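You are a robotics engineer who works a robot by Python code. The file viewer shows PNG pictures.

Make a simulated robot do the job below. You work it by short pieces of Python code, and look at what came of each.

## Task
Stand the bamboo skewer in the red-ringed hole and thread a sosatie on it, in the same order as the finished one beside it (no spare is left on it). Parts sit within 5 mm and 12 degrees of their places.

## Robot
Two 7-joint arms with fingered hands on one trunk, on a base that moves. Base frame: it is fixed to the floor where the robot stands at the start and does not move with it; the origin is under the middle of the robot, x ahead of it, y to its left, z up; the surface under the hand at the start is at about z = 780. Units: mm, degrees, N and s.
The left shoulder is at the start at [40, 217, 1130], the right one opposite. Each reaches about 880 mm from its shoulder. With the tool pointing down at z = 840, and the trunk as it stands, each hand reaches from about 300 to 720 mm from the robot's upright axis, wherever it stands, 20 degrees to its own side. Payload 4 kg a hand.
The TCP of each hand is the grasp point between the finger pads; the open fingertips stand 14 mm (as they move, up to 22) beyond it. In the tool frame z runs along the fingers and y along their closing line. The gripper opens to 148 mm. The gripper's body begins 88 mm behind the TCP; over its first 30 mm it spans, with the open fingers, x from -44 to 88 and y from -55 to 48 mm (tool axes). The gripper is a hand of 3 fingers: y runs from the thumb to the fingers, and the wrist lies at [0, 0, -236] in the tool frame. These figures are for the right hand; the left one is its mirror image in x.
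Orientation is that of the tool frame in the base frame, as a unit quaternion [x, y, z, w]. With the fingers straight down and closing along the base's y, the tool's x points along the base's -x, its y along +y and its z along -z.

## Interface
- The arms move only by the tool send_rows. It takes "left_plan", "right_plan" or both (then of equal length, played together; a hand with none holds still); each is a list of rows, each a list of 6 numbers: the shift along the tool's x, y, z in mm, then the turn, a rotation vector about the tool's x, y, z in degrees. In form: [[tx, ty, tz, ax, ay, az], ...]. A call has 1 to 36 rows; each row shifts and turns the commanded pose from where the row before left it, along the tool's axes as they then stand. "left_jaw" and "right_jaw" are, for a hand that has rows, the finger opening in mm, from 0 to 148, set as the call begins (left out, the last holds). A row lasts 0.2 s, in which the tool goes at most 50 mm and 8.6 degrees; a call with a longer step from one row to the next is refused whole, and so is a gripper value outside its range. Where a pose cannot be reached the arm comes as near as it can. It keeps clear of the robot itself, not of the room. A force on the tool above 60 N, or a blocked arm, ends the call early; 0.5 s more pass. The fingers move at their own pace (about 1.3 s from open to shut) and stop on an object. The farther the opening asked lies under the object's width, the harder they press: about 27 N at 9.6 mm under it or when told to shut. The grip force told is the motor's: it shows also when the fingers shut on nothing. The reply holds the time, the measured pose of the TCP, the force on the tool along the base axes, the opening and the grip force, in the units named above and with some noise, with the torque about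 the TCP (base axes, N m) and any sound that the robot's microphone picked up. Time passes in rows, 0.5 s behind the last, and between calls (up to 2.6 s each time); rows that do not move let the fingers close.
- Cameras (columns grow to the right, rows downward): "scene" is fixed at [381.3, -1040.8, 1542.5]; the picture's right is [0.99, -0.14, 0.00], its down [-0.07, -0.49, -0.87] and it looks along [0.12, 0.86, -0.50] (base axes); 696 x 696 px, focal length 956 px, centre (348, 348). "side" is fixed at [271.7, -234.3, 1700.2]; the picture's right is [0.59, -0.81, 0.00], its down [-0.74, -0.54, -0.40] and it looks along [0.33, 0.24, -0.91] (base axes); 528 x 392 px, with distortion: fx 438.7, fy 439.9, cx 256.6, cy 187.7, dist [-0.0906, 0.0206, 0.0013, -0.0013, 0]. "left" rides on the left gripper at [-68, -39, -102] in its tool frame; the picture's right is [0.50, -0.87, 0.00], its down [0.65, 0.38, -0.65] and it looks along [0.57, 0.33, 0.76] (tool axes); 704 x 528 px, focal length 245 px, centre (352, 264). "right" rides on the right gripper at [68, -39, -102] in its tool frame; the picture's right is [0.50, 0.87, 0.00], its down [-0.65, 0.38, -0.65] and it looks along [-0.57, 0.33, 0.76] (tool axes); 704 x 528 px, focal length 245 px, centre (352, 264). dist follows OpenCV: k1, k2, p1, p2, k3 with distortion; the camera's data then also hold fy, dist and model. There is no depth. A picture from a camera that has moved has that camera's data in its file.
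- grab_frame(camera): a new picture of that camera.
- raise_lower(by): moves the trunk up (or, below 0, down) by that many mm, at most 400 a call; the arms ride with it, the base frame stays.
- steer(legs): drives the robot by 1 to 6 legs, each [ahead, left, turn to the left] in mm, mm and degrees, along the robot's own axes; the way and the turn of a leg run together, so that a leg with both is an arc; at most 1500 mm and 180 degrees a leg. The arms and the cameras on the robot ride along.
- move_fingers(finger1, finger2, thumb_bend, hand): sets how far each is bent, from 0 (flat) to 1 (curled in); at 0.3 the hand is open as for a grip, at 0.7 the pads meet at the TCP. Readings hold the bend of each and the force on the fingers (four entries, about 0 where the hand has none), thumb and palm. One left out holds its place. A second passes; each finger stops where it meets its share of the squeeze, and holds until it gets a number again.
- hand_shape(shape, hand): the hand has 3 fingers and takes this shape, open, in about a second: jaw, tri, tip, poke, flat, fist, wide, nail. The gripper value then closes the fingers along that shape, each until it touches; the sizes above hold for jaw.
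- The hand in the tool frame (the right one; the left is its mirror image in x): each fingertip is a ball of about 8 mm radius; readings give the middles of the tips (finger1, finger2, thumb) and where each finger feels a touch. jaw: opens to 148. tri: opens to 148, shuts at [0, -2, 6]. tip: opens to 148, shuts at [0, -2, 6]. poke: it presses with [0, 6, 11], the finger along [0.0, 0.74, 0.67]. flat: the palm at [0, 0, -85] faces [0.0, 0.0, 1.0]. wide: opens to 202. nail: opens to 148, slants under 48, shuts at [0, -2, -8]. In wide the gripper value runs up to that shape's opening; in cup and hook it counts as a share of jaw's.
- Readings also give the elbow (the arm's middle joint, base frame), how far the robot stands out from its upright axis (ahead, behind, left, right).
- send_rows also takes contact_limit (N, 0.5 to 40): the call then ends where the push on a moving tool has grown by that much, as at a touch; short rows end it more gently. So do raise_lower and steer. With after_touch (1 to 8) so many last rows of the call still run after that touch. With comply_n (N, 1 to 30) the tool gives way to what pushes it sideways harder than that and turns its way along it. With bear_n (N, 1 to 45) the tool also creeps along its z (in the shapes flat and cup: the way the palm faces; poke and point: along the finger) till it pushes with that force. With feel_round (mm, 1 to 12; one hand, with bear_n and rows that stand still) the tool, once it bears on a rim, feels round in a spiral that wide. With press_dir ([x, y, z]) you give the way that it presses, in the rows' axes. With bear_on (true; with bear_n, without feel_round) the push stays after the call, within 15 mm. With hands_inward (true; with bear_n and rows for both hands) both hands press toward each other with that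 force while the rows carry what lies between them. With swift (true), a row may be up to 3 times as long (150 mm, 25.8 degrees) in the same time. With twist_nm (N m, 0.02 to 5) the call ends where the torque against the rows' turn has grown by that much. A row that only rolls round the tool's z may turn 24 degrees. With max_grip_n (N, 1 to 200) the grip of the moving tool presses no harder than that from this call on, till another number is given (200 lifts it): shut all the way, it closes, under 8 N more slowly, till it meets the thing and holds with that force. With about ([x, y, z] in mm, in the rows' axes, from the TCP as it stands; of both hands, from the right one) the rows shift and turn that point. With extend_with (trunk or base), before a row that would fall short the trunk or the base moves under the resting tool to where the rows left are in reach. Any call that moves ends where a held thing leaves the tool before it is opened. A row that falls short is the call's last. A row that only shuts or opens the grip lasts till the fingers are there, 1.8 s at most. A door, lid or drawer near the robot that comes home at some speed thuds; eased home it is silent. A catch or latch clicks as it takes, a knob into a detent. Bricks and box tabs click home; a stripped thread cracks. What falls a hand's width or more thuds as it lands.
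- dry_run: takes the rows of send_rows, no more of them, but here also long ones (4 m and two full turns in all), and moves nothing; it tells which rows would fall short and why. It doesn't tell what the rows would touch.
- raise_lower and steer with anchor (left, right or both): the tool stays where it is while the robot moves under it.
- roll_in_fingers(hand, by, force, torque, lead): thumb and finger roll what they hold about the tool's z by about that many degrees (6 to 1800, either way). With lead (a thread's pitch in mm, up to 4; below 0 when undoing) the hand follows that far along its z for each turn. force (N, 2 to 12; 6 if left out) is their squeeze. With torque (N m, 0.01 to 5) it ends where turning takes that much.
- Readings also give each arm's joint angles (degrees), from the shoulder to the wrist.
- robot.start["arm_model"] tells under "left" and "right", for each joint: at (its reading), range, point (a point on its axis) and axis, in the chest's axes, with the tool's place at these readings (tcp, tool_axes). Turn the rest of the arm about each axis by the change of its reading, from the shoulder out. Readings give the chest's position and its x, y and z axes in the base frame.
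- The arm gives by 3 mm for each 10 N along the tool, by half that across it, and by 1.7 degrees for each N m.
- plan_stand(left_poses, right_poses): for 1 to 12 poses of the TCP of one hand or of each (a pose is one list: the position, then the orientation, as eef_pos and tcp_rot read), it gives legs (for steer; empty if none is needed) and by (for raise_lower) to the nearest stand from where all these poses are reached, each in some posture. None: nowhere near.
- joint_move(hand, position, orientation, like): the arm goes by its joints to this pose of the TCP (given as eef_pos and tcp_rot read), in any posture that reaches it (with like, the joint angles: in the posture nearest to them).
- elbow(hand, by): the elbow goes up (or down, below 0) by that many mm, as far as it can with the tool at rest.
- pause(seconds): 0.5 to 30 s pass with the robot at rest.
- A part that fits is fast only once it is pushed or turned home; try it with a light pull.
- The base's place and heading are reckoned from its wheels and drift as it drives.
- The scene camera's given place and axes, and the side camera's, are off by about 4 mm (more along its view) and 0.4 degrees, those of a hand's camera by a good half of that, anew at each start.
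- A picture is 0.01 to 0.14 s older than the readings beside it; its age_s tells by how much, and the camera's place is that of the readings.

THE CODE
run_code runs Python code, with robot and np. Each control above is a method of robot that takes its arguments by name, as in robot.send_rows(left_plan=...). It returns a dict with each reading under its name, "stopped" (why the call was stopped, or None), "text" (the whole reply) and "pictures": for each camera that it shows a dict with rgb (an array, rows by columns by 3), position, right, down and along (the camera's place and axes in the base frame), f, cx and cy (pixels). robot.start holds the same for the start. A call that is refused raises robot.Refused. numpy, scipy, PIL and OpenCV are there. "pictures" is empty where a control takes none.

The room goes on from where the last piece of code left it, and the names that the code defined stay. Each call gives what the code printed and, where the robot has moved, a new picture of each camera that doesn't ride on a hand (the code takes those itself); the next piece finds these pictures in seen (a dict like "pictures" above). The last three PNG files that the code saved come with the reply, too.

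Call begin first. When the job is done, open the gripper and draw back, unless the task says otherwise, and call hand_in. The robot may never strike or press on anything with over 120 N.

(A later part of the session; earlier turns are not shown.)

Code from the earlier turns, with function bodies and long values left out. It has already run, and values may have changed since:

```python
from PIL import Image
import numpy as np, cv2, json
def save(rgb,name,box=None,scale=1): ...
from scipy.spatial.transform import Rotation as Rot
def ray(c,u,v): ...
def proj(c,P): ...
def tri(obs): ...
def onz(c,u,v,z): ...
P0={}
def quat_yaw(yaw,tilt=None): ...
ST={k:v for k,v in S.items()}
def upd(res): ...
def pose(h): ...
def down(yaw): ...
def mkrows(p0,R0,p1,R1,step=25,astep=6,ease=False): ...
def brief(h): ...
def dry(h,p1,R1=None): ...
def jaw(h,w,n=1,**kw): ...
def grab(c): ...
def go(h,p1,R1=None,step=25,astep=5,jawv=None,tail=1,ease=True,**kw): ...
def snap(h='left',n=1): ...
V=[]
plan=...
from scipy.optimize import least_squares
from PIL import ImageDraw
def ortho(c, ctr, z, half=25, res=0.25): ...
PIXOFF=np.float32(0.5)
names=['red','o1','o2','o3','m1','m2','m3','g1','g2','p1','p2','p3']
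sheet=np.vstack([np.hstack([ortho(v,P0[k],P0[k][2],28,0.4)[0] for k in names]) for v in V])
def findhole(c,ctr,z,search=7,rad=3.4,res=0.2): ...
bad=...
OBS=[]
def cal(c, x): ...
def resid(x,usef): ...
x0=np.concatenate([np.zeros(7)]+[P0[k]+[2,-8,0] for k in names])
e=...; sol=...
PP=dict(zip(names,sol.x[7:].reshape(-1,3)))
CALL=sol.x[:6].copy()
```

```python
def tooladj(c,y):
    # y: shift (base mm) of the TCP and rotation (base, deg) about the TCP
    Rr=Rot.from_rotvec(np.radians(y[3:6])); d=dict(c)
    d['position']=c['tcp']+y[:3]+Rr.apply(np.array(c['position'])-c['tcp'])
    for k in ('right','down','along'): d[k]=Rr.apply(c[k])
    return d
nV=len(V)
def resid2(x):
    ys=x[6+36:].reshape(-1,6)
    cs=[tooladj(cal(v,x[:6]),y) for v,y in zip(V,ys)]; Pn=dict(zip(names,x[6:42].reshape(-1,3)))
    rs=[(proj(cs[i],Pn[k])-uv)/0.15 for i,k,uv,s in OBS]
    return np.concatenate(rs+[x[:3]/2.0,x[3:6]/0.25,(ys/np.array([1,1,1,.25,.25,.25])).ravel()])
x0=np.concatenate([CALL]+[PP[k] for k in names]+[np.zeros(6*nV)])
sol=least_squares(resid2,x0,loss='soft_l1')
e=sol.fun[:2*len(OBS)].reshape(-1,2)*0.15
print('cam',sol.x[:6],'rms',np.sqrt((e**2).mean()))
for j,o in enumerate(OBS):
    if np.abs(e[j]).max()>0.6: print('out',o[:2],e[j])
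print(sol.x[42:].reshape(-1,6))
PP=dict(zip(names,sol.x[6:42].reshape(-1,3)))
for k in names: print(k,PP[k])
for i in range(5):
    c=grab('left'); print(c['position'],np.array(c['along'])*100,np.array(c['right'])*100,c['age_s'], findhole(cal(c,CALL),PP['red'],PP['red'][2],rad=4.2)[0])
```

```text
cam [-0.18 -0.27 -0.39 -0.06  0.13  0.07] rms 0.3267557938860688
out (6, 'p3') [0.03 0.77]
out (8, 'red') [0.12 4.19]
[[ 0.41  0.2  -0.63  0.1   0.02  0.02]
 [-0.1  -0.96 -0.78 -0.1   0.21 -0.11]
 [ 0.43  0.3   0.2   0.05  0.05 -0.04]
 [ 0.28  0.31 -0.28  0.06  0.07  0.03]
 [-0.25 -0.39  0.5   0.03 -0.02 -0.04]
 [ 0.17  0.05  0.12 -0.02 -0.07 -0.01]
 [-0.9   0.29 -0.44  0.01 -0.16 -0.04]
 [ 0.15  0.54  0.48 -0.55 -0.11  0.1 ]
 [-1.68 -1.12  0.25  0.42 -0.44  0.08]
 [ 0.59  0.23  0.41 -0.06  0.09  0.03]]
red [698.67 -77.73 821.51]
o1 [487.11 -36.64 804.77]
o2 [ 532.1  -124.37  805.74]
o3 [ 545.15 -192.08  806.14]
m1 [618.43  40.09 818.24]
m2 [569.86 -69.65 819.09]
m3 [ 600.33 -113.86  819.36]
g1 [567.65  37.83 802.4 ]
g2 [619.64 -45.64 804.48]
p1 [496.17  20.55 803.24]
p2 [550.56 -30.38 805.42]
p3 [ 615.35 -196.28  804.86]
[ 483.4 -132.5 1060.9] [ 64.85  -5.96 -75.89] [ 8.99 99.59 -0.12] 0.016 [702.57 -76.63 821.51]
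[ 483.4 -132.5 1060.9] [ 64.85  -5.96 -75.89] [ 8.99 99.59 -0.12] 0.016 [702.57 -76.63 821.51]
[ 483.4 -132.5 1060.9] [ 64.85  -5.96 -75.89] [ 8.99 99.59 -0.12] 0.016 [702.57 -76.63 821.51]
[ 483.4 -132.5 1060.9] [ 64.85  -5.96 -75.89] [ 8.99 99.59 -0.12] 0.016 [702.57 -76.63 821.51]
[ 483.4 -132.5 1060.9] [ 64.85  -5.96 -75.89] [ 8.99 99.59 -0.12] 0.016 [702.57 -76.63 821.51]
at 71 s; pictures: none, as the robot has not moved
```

```python
CALL=sol.x[:6].copy()
def look(h='left'):
    upd(robot.pause(seconds=0.5))
    c=snap(h,1)
    return cal(c,CALL) if h=='left' else c
def fine(h,p,R,tol=0.5,atol=0.25,n=3,**kw):
    for i in range(n):
        p0,R0=pose(h)
        if np.linalg.norm(p0-p)<tol and np.degrees((R0.inv()*R).magnitude())<atol: break
        res=go(h,p,R,tail=2,**kw)
        if res['stopped']: return res
W=[]
go('left',[570,-100,1085],down(180))
for p,y in [([640,-10,1085],180),([690,-2,1075],180),([690,-2,1075],210)]:
    res=go('left',p,down(y),tail=2)
    W.append(look()); brief('left'); print('   ',ST['left_joint angles'],ST['left_elbow'])
save(np.hstack([w['rgb'][0:400,200:520] for w in W]),'a.png',None,2)
```

```text
left t 76.1 p [ 642.3  -11.4 1086.6] rpy [ -0.     0.23 179.77] F [0.6, -0.1, -0.6] w 97.9 g 0.0 ff [0.0, 0.1, 0.1, 0.0, 0.0, 0.1]
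    [105.9, 28.8, -80.4, 85.4, -129.7, 137.9, 112.1] [538.2, 237.2, 1233.5]
left t 77.8 p [ 688.    -0.8 1074.3] rpy [  -0.11    0.   -179.77] F [0.1, 0.0, -0.3] w 97.9 g 0.1 ff [0.0, 0.0, 0.0, 0.0, 0.0, 0.0]
    [105.6, 27.4, -84.1, 74.3, -130.1, 134.7, 104.0] [539.5, 227.2, 1230.3]
left t 80.5 p [ 690.1   -2.7 1073.6] rpy [  -0.17   -0.19 -150.2 ] F [-0.1, 0.1, 0.3] w 97.9 g 0.1 ff [0.0, 0.0, 0.0, 0.0, 0.1, 0.0]
    [103.8, 26.7, -80.6, 73.2, -135.2, 138.8, 130.5] [543.6, 222.0, 1221.8]
at 81 s; pictures: scene, side, a.png
```

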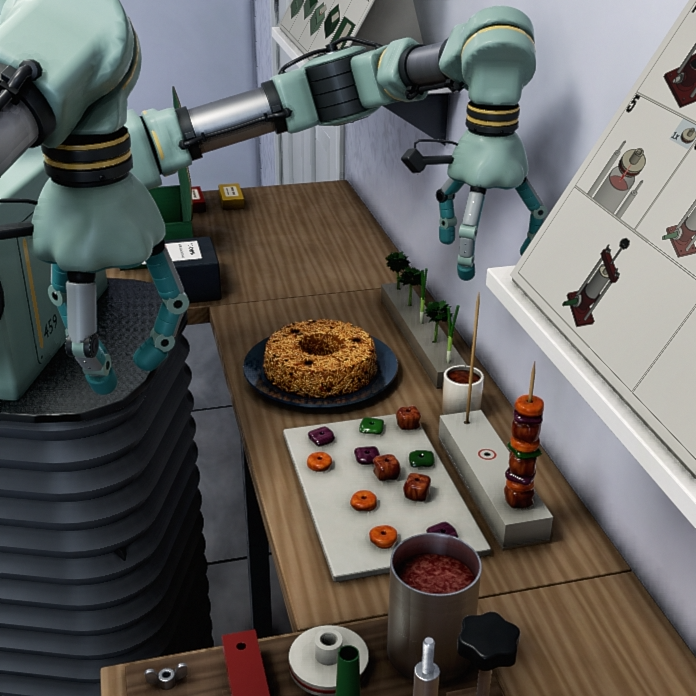

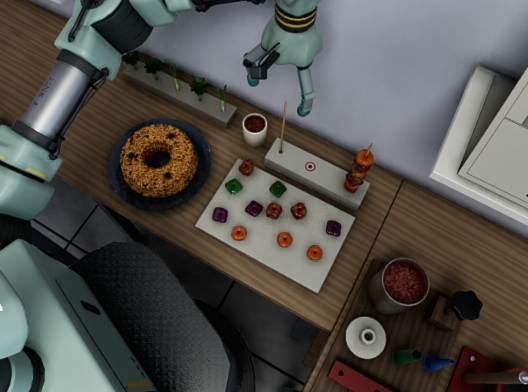

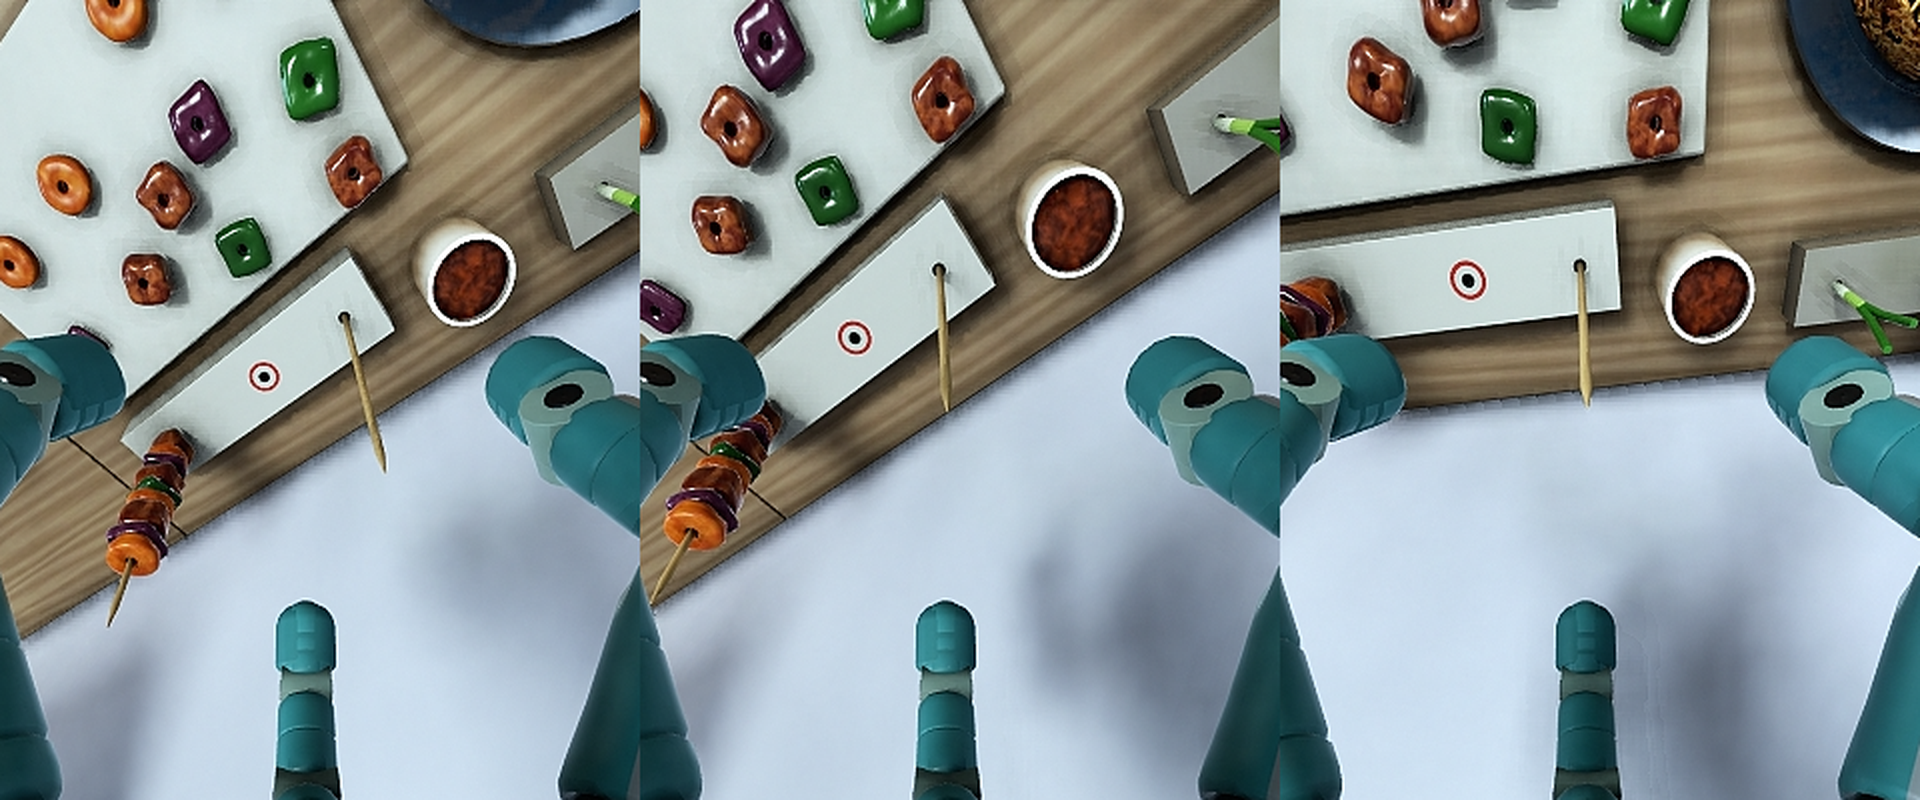

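```python
def pnp(c,keys,verbose=True,thr=0.5):
    ob=[]
    for k in keys:
        uv=proj(c,PP[k])
        if not(15<uv[0]<690 and 15<uv[1]<500): continue
        P,s,uv=findhole(c,PP[k],PP[k][2],search=4,rad=4.2 if k=='red' else 3.4)
        if s>thr: ob.append((k,uv))
    f=lambda y: np.concatenate([(proj(tooladj(c,y),PP[k])-uv)/0.2 for k,uv in ob]+[y/np.array([1,1,1,.25,.25,.25])])
    s=least_squares(f,np.zeros(6),loss='soft_l1')
    if verbose: print('pnp',[k for k,_ in ob],s.x,'rms',round(np.sqrt((s.fun[:-6]**2).mean())*0.2,2))
    return tooladj(c,s.x)
W2=[pnp(w,names) for w in W]
V2=[pnp(cal(v,CALL),[k for k in names if (i,k) not in bad]) for i,v in enumerate(V[:4])]
tip,e=tri([(W2[0],392.5,236),(W2[1],354,206),(W2[2],354.5,203.5),(V2[0],450,305),(V2[1],442.5,259)]); print('tip',tip,e)
for w,uv in zip(W2,[(372,158.5),(349,135),(350,132.5)]): print(onz(w,*uv,PP['red'][2]))
save(np.hstack([ortho(w,[690,-2],PP['red'][2],15,0.06)[0] for w in W2]),'a.png')
save(np.hstack([ortho(w,PP['red'],PP['red'][2],15,0.06)[0] for w in W2]),'b.png')
```

```text
pnp ['red', 'o2', 'o3', 'm1', 'm2', 'm3', 'g1', 'g2', 'p2'] [-0.09 -0.   -1.27  0.04  0.01  0.02] rms 0.1
pnp ['red', 'o2', 'o3', 'm1', 'm2', 'm3', 'g2', 'p2', 'p3'] [ 0.43  0.08  0.72  0.1   0.1  -0.01] rms 0.09
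pnp ['red', 'm1', 'm3', 'g2', 'p3'] [-0.45 -0.15 -0.2   0.08  0.12 -0.03] rms 0.07
pnp ['red', 'o1', 'o2', 'm1', 'm2', 'm3', 'g1', 'g2', 'p1', 'p2', 'p3'] [ 0.48  0.08 -0.72  0.12  0.02  0.04] rms 0.08
pnp ['red', 'o2', 'o3', 'm1', 'm2', 'm3', 'g1', 'g2', 'p2'] [-0.21 -0.88 -0.59 -0.1   0.17 -0.11] rms 0.1
pnp ['red', 'o2', 'o3', 'm1', 'm2', 'm3', 'g2', 'p3'] [ 0.23  0.02  0.32  0.12  0.01 -0.03] rms 0.07
pnp ['red', 'o1', 'o2', 'm2', 'm3', 'g2', 'p2', 'p3'] [-0.31  0.36 -0.09  0.07 -0.06  0.07] rms 0.07
tip [ 693.57   -0.48 1014.8 ] [0.18, 0.52, 0.78, 0.93, 0.39]
[689.78  -3.43 821.51]
[689.92  -3.93 821.51]
[689.54  -3.31 821.51]
at 81 s; pictures: a.png, b.png
```

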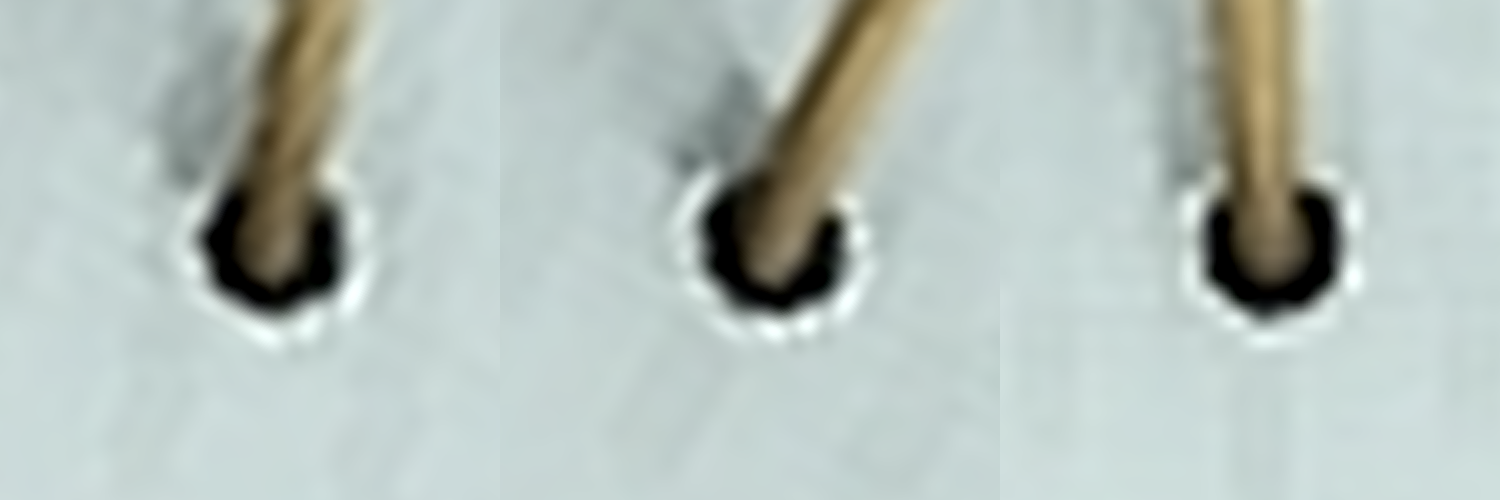

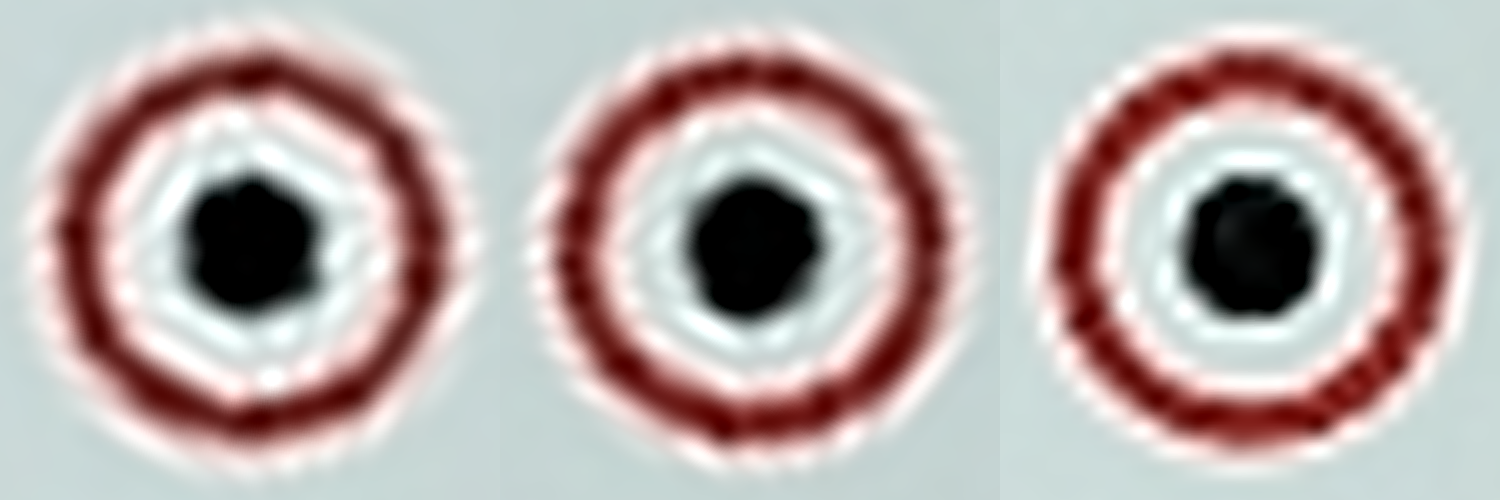

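```python
SPH=np.array([690.0,-3.3,821.5]); SPT=tip.copy()
upd(robot.hand_shape(shape='tri',hand='left')) if False else None
go('left',[692.3,-1.5,1050],down(180),jawv=36,tail=3); fine('left',np.array([692.3,-1.5,1050]),down(180)); brief('left')
res=go('left',[692.3,-1.5,962],down(180),step=6,contact_limit=4); brief('left')
fine('left',np.array([692.3,-1.5,962]),down(180)); brief('left')
c=look()
def totool(c,P): return c['R'].inv().apply(np.array(P)-c['tcp'])
def mark(c,pts,box,scale,name=None):
    im=Image.fromarray(c['rgb']).crop(box); im=im.resize((int(im.width*scale),int(im.height*scale)),Image.LANCZOS); d=ImageDraw.Draw(im)
    for P,col in pts:
        u,v=(proj(c,P)-np.array(box[:2]))*scale; d.line([u-6,v,u+6,v],fill=col); d.line([u,v-6,u,v+6],fill=col)
    if name: im.save(name)
    return np.array(im)
ax=lambda c,z: c['tcp']+c['R'].apply([0,0,z])
mark(c,[(ax(c,6),'red'),(ax(c,-30),'red'),(ax(c,60),'red'),(SPT,'yellow'),(SPH,'yellow')],(240,100,470,400),4,'a.png')
save(grab('scene')['rgb'],'b.png',(400,200,560,470),4)
print(ST['left_fingertips'])
```

```text
left t 85.2 p [ 692.7   -0.5 1048.9] rpy [  -0.11    0.34 -179.66] F [0.4, -0.6, -0.4] w 36.2 g 0.0 ff [0.1, 0.0, 0.1, 0.1, 0.0, 0.1]
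left t 90.3 p [692.4  -1.9 962.6] rpy [   0.11    0.11 -179.89] F [0.5, 0.0, 0.7] w 36.2 g 0.1 ff [0.0, 0.0, 0.1, 0.0, 0.0, 0.0]
left t 92.4 p [690.9  -1.9 961.4] rpy [ -0.11   0.11 180.  ] F [0.4, -0.8, -0.1] w 36.2 g 0.0 ff [0.0, 0.0, 0.0, 0.0, 0.1, 0.0]
[[-21.8, 12.2, 6.1], [22.6, 13.1, 5.9], [0.1, -25.9, 5.4]]
at 93 s; pictures: scene, side, a.png, b.png
```

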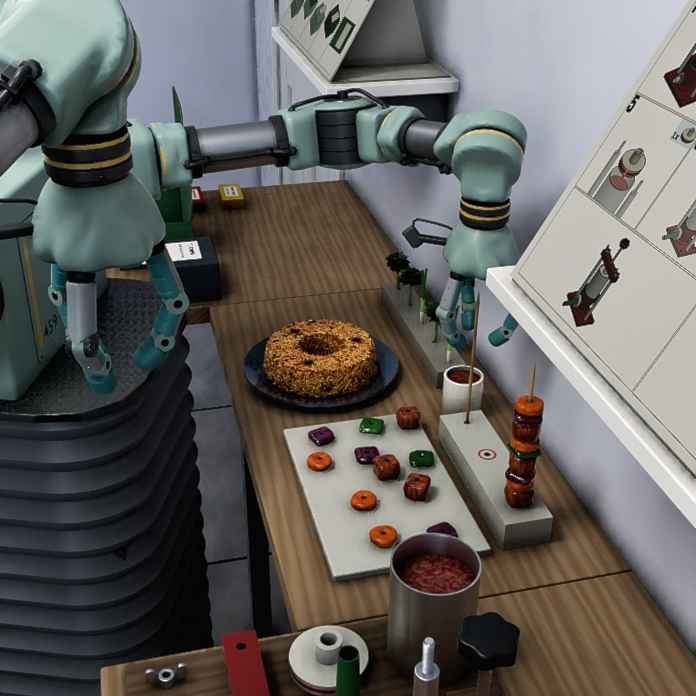

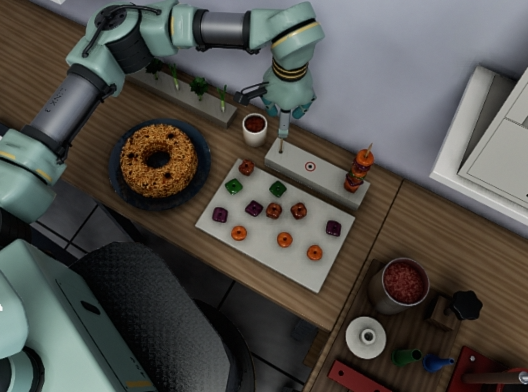

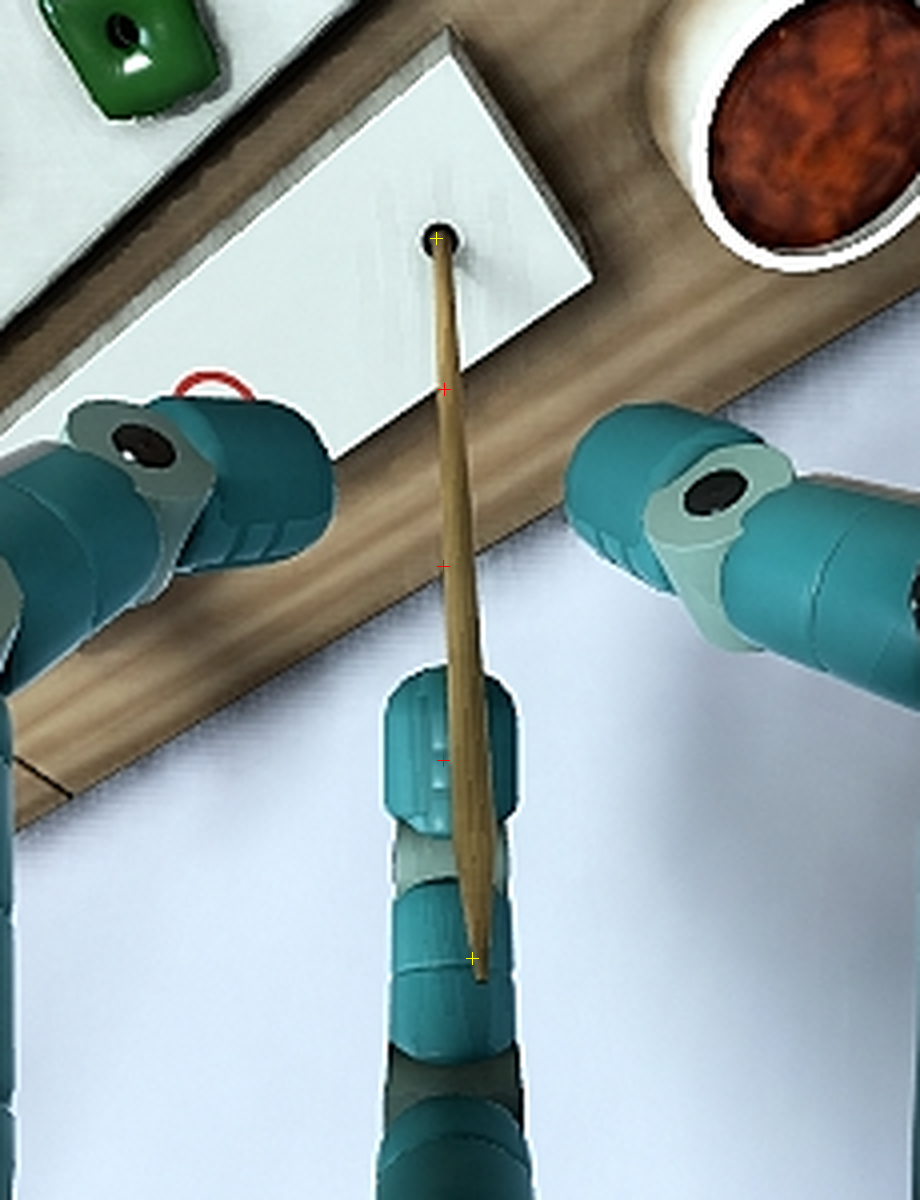

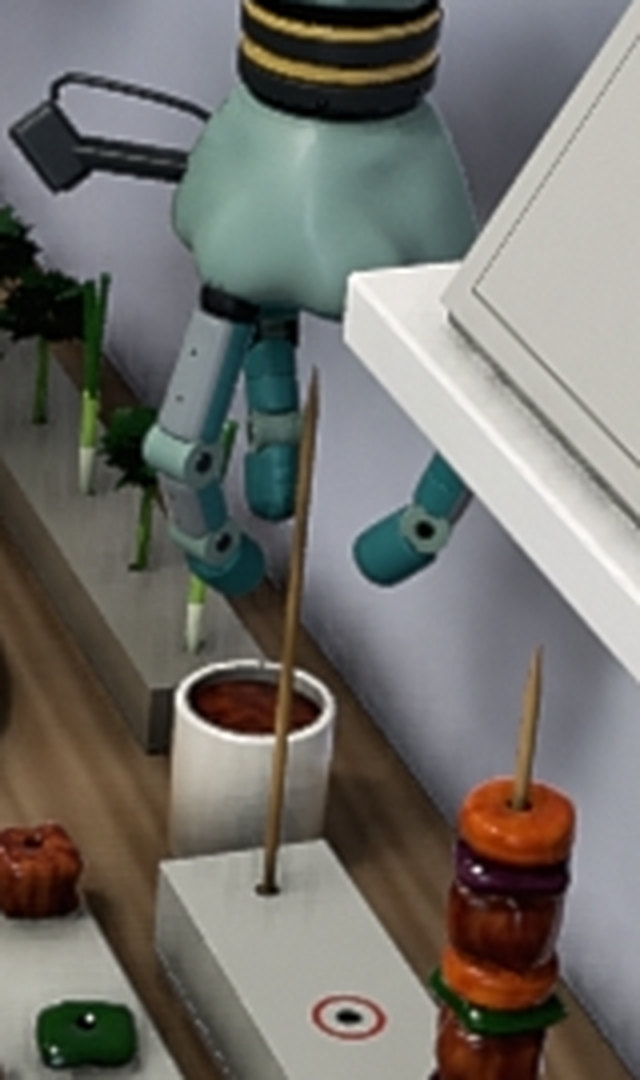

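```python
jaw('left',14,2,max_grip_n=10); brief('left')
res=jaw('left',0,5,max_grip_n=10); print(res['text'][:900])
c=look(); brief('left')
mark(c,[(ax(c,6),'red'),(ax(c,-30),'red'),(ax(c,60),'red'),(SPT,'yellow'),(SPH,'yellow')],(240,100,470,400),4,'a.png')
save(grab('scene')['rgb'],'b.png',(400,200,560,470),4)
```

```text
left t 94.7 p [690.9  -2.  961.4] rpy [ -0.11   0.11 180.  ] F [-0.7, 0.2, 0.1] w 12.7 g 0.0 ff [0.0, 0.1, 0.0, 0.1, 0.0, 0.0]
time: 96.4
left_eef_pos: [690.9, -2.0, 961.4]
left_tcp_rot: [1.0, 0.0, 0.001, -0.001]
left_force: [0.2, 0.5, 0.2]
left_mean force: [-0.07, -0.14, 0.16]
left_moment: [0.04, 0.02, -0.02]
left_gripper_width: 1.7
left_grasp_force: 10.4
left_shape: jaw
left_bend: [0.7, 0.7, 0.69]
left_finger forces: [8.8, 8.9, 0.0, 0.1, 8.6, 0.1]
left_fingertips: [[-6.2, 3.3, 5.3], [6.7, 3.4, 4.8], [0.6, -8.0, 4.6]]
left_touch: [[-2.0, 1.0, 4.8], [1.5, 1.7, 5.4], [0.0, -3.3, 5.3]]
left_joint angles: [92.4, 29.8, -81.8, 81.5, -132.5, 123.5, 113.9]
left_elbow: [551.8, 242.2, 1153.4]
right_eef_pos: [291.0, -387.7, 1172.0]
right_tcp_rot: [0.129, 0.992, 0.0, -0.001]
right_force: [-0.3, 0.3, 0.0]
right_mean force: [-0.1, 0.0, -0.01]
right_moment: [-0.04, 0.0, -0.02]
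right_gripper_width: 29.3
right_grasp_force: 0.2
right_shape: jaw
right_bend: [0.62, 0.62, 0.62]
right_finger forces: [0.0, 0.0, 0.0, 0.0, 0.0, 0.0]
ri
left t 96.9 p [690.9  -2.  961.4] rpy [ -0.11   0.11 180.  ] F [0.0, -0.2, 0.3] w 1.7 g 10.4 ff [8.7, 8.8, 0.1, 0.0, 8.6, 0.1]
at 97 s; pictures: scene, side, a.png, b.png
```

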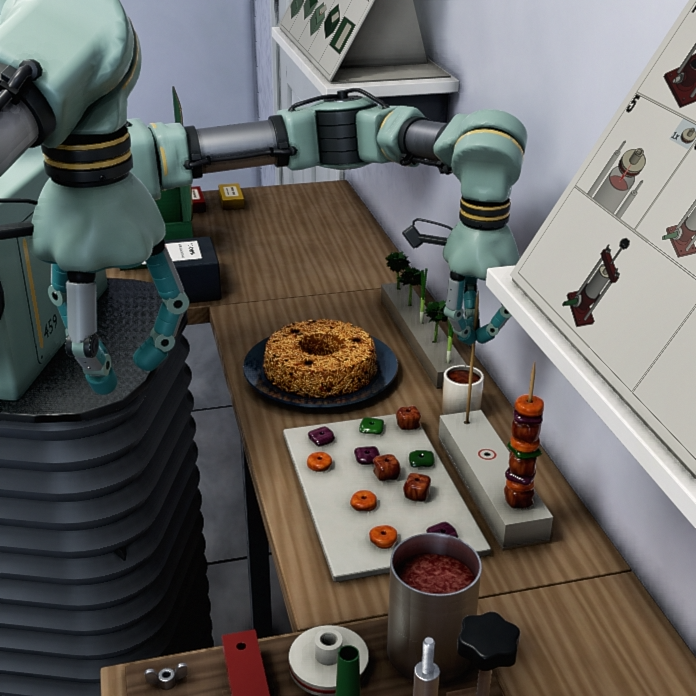

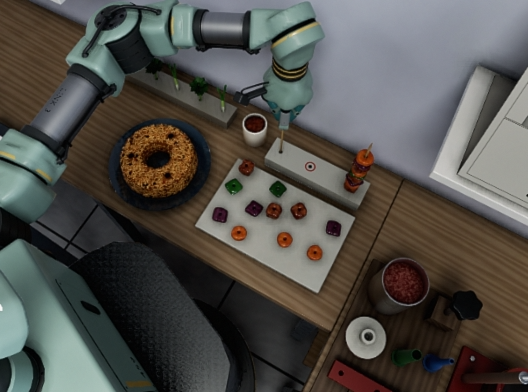

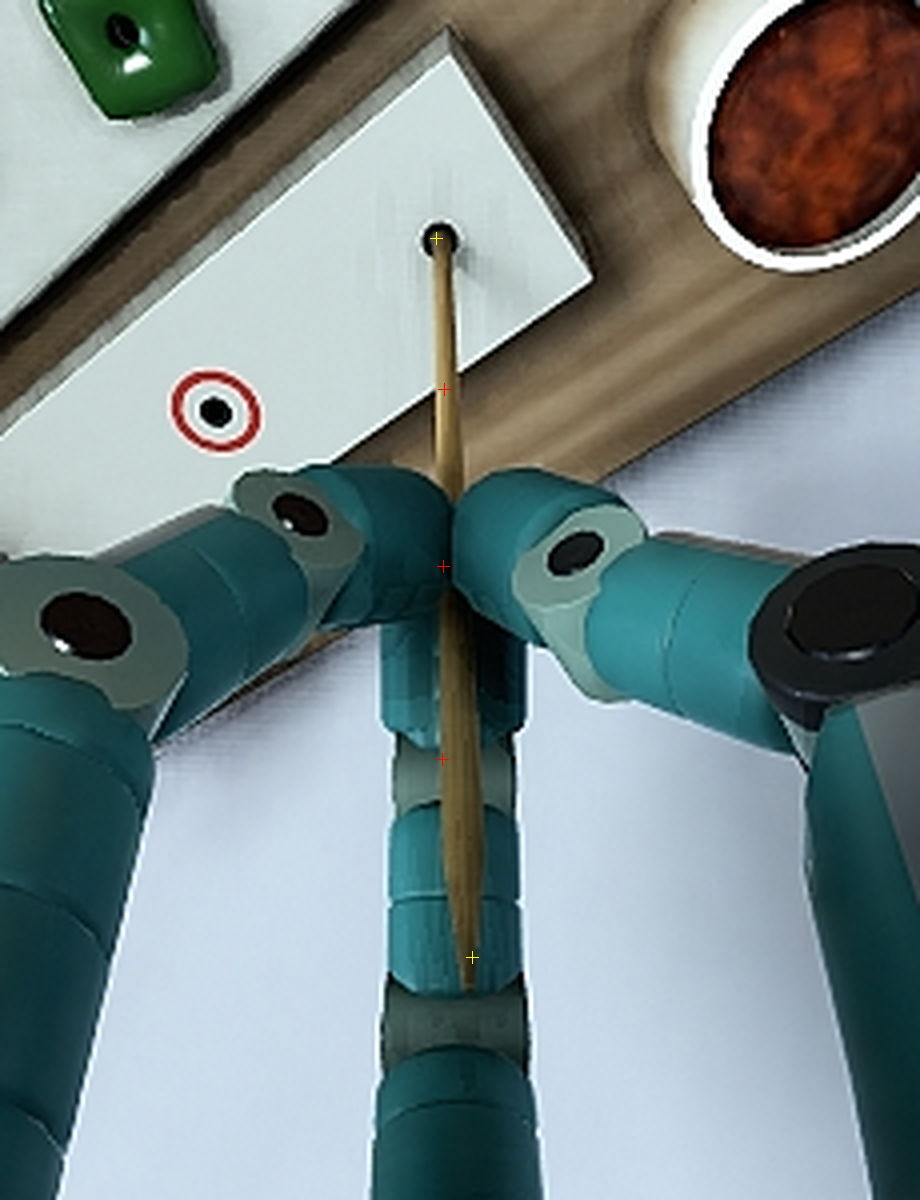

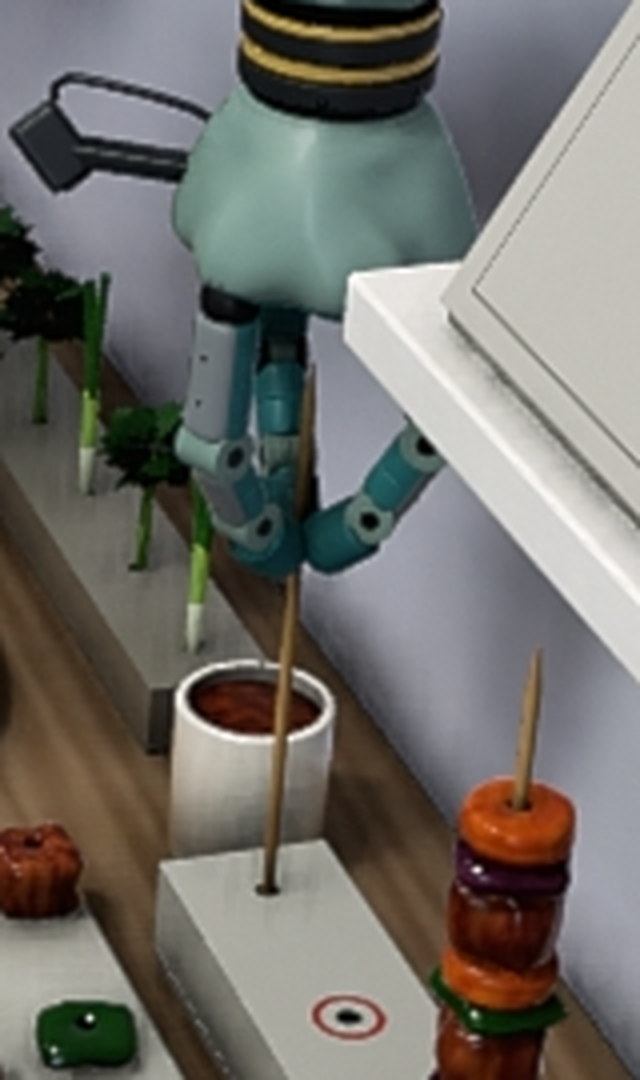

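```python
C_grip=c; pg,Rg=pose('left')
res=go('left',pg+[0,0,20],Rg,step=3,contact_limit=4); brief('left')
if not res['stopped']:
    res=go('left',pg+[0,0,48],Rg,step=4,contact_limit=4); brief('left')
c=look(); brief('left')
mark(c,[(ax(c,6),'red'),(ax(c,170),'red'),(SPH,'yellow')],(270,100,430,400),4,'a.png')
save(grab('scene')['rgb'],'b.png',(420,260,540,470),5)
```

```text
left t 99.5 p [691.   -3.5 981. ] rpy [ -0.11   0.11 180.  ] F [-0.6, 0.0, 0.5] w 1.7 g 9.8 ff [8.8, 8.6, 0.0, 0.0, 8.8, 0.0]
left t 102.3 p [ 691.2   -1.1 1010.8] rpy [ -0.11   0.11 180.  ] F [-0.5, 0.2, 0.0] w 1.7 g 9.4 ff [8.7, 8.5, 0.1, 0.0, 8.8, 0.1]
left t 102.8 p [ 691.4   -1.1 1011.3] rpy [ -0.11   0.11 180.  ] F [0.2, 0.8, 0.0] w 1.7 g 10.2 ff [8.8, 8.6, 0.0, 0.0, 8.9, 0.1]
at 103 s; pictures: scene, side, a.png, b.png
```

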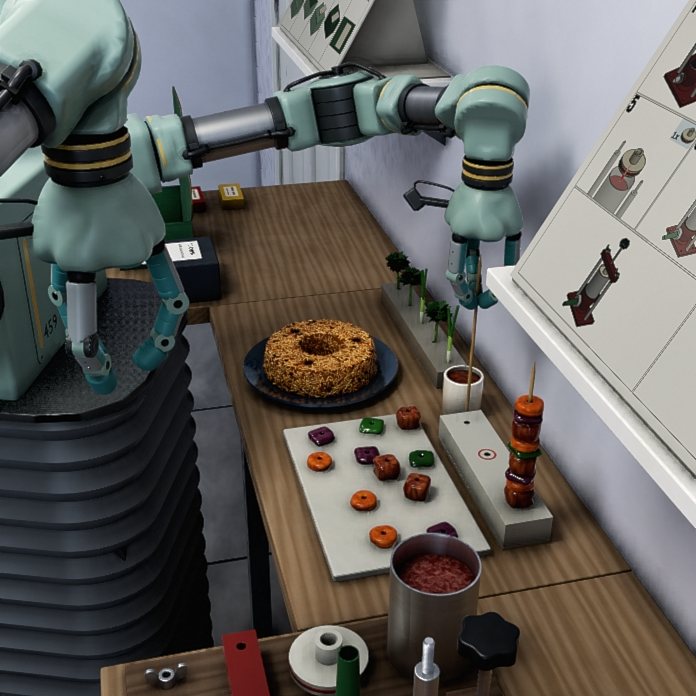

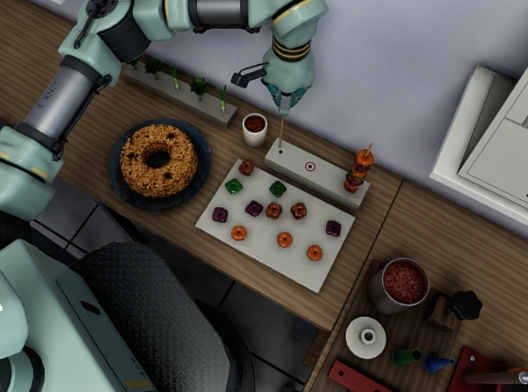

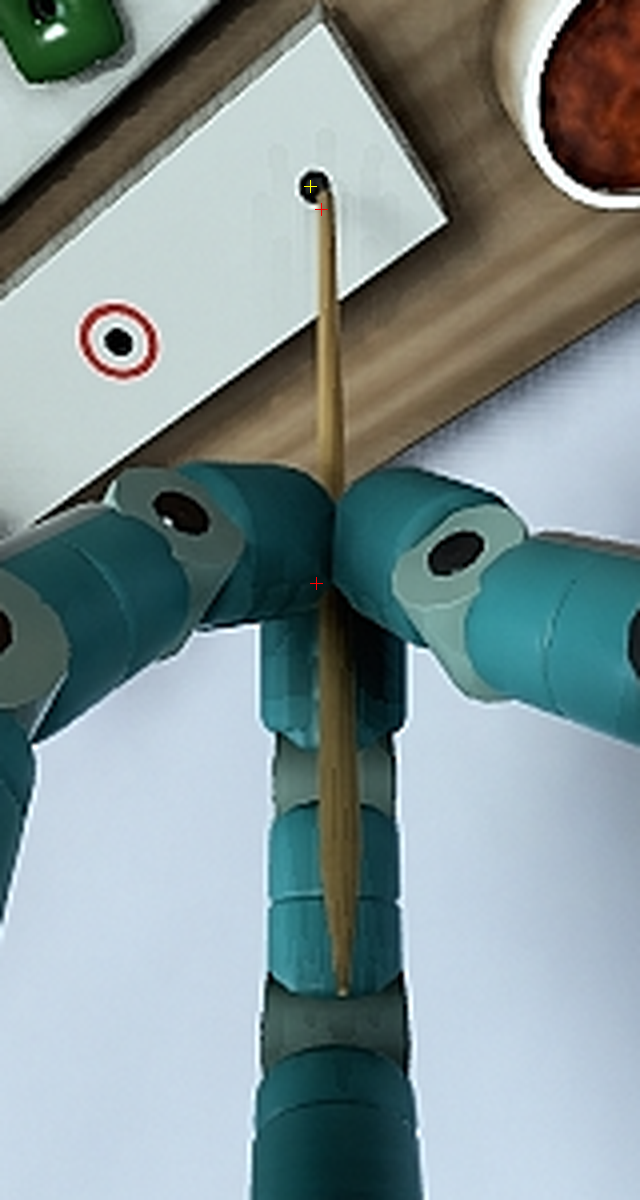

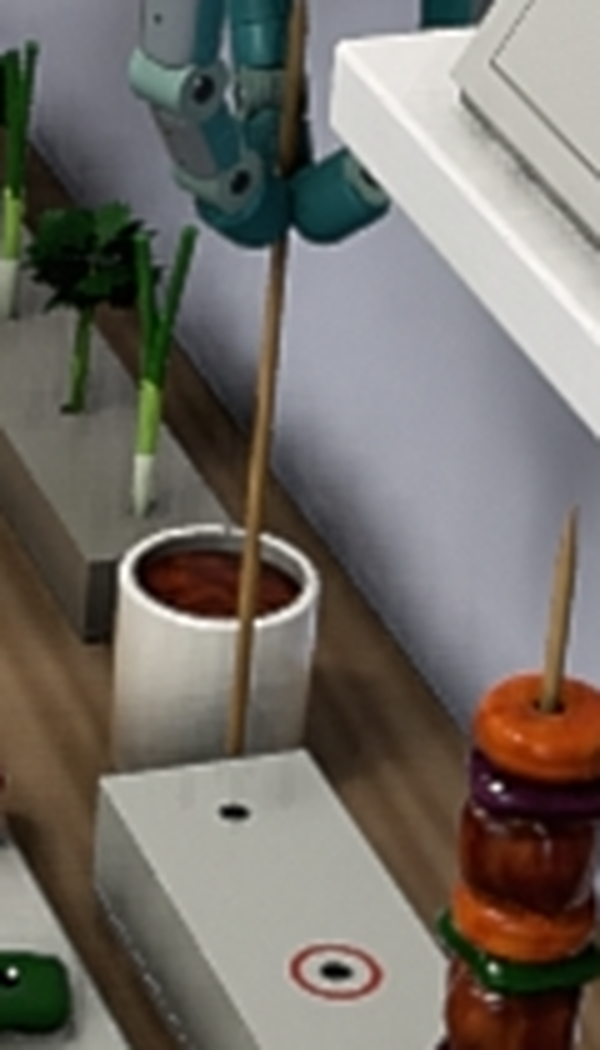

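```python
def rel(c):
    M=np.array([c['right'],c['down'],c['along']]).T
    return totool(c,c['position']), c['R'].inv().as_matrix()@M
M0=rel(V[0])[1]
for v in V:
    p,M=rel(v); print(p, np.degrees(Rot.from_matrix(M@M0.T).as_rotvec()))
print()
for v in W+[C_grip,c]:
    p,M=rel(v); print(p, np.degrees(Rot.from_matrix(M@M0.T).as_rotvec()))
for i in range(4):
    res=upd(robot.pause(seconds=0.5)); g=robot.grab_frame(camera='left'); cc=g['pictures']['left']
    print(res['left_eef_pos'],res['left_tcp_rot'],cc['position'],np.array(cc['along'])*100,np.array(cc['right'])*100,g['text'],g['taken'])
```

```text
[ -66.89  -38.7  -101.98] [ 0.  0. -0.]
[ -67.29  -40.4  -102.47] [ 0.05 -0.01 -0.09]
[ -67.79  -39.96 -101.42] [-0.05  0.07 -0.12]
[ -68.75  -38.75 -102.4 ] [0.1  0.03 0.02]
[ -67.35  -40.33 -101.7 ] [ 0.02 -0.16 -0.13]
[ -68.35  -39.77 -102.46] [ 0.09  0.03 -0.  ]
[ -67.65  -39.55 -102.91] [-0.04  0.09  0.02]
[ -68.2   -40.   -102.22] [0.17 0.04 0.07]
[ -66.02  -38.75 -102.25] [ 0.05 -0.01 -0.1 ]
[ -68.33  -39.27 -102.15] [ 0.05 -0.11 -0.07]

[ -69.54  -40.1  -102.7 ] [ 0.16  0.16 -0.14]
[ -68.43  -40.05 -100.94] [ 0.09  0.13 -0.13]
[ -67.06  -39.69 -102.88] [ 0.13  0.04 -0.12]
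[ -67.98  -39.58 -103.48] [ 0.06  0.1  -0.2 ]
[ -68.79  -41.28 -101.47] [-0.    0.1  -0.21]
[691.4, -1.2, 1011.3] [1.0, 0.0, 0.001, -0.001] [ 622.9   39.8 1112.6] [ 56.83 -32.61 -75.53] [49.82 86.71  0.05] taken 
[691.4, -1.2, 1011.3] [1.0, 0.0, 0.001, -0.001] [ 622.9   39.8 1112.6] [ 56.83 -32.61 -75.54] [49.82 86.71  0.05] taken 
[691.4, -1.2, 1011.3] [1.0, 0.0, 0.001, -0.001] [ 622.9   39.8 1112.6] [ 56.83 -32.61 -75.54] [49.82 86.71  0.05] taken 
[691.4, -1.1, 1011.3] [1.0, 0.0, 0.001, -0.001] [ 622.9   39.9 1112.6] [ 56.83 -32.61 -75.54] [49.81 86.71  0.05] taken
at 105 s; pictures: scene, side
```

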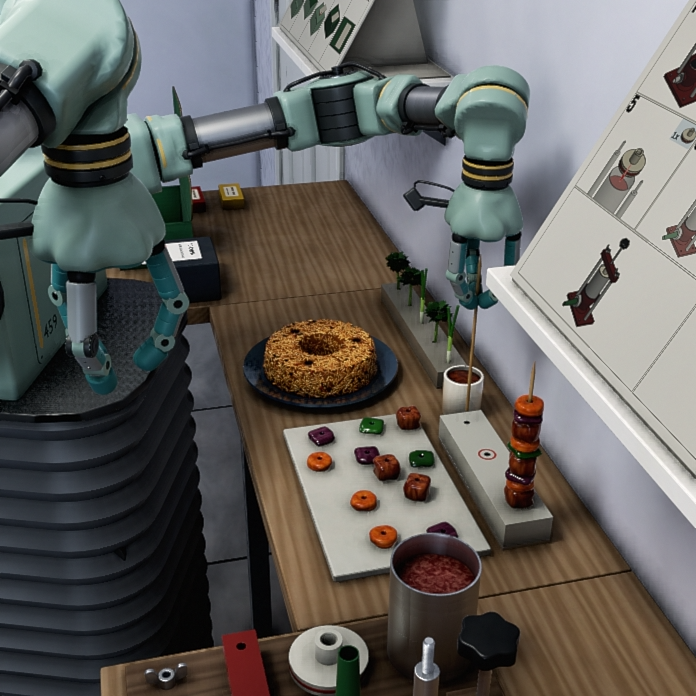

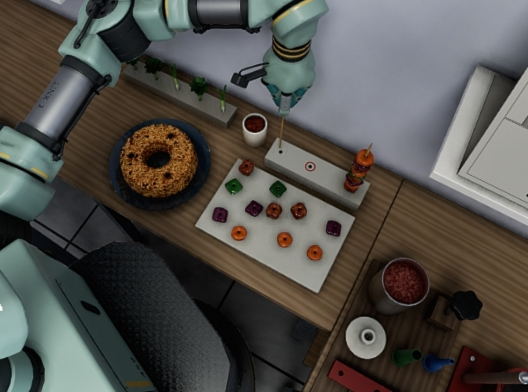

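```python
CMD={'left':[np.array([691.0,-2.0,1009.8]),down(180)],'right':list(pose('right'))}
def mv(h,p1=None,R1=None,d=None,step=25,astep=5,jawv=None,tail=2,ease=True,**kw):
    p0,R0=CMD[h]
    if d is not None: p1=p0+np.array(d,float)
    p1=p0 if p1 is None else np.array(p1,float); R1=R0 if R1 is None else R1
    rows=mkrows(p0,R0,p1,R1,step,astep,ease)+[[0]*6]*tail
    while rows:
        part,rows=rows[:36],rows[36:]
        a={h+'_plan':part}
        if jawv is not None: a[h+'_jaw']=jawv; jawv=None
        res=upd(robot.send_rows(**a,**kw))
        if res['stopped']: break
    pm,Rm=pose(h)
    if res['stopped']:
        CMD[h]=[pm,R1 if (R0.inv()*R1).magnitude()<1e-3 else Rm]
    else:
        CMD[h]=[p1,R1]
        if np.linalg.norm(pm-p1)>3.5: print('!! off by',pm-p1)
    return res
def rep(h='left'):
    p,R=pose(h); print('t',ST['time'],'cmd',CMD[h][0],'meas-cmd',p-CMD[h][0],np.degrees((R*CMD[h][1].inv()).as_rotvec()),'F',ST.get(h+'_mean force',ST[h+'_force']),'w',ST[h+'_gripper_width'],'ff',ST[h+'_finger forces'],'elb',ST[h+'_elbow'])
mv('left',d=[8.3,-75.2,0],step=10); rep()
mv('left',d=[0,0,-9],step=4); rep()
def three(center_uv_sc=(487,440),):
    c=look(); s=grab('scene'); t=grab('side')
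    return c,s,t
c,s,t=three()
a=mark(c,[],(320,110,385,190),10); b=mark(s,[],(455,390,520,470),10); d=mark(t,[],(278,105,343,185),10)
save(np.hstack([a,b,d]),'a.png')
```

```text
t 107.7 cmd [ 699.3  -77.2 1009.8] meas-cmd [ 2.   0.3 -0.3] [ 0.11 -0.11  0.  ] F [0.36, -0.04, 0.47] w 1.8 ff [8.8, 9.1, 0.0, 0.1, 9.2, 0.1] elb [553.0, 161.2, 1192.6]
t 109.2 cmd [ 699.3  -77.2 1000.8] meas-cmd [0.  0.6 0.5] [ 0.11 -0.11  0.  ] F [0.43, 0.24, -0.11] w 1.8 ff [8.7, 9.1, 0.0, 0.0, 9.2, 0.1] elb [551.9, 161.1, 1185.6]
at 110 s; pictures: scene, side, a.png
```

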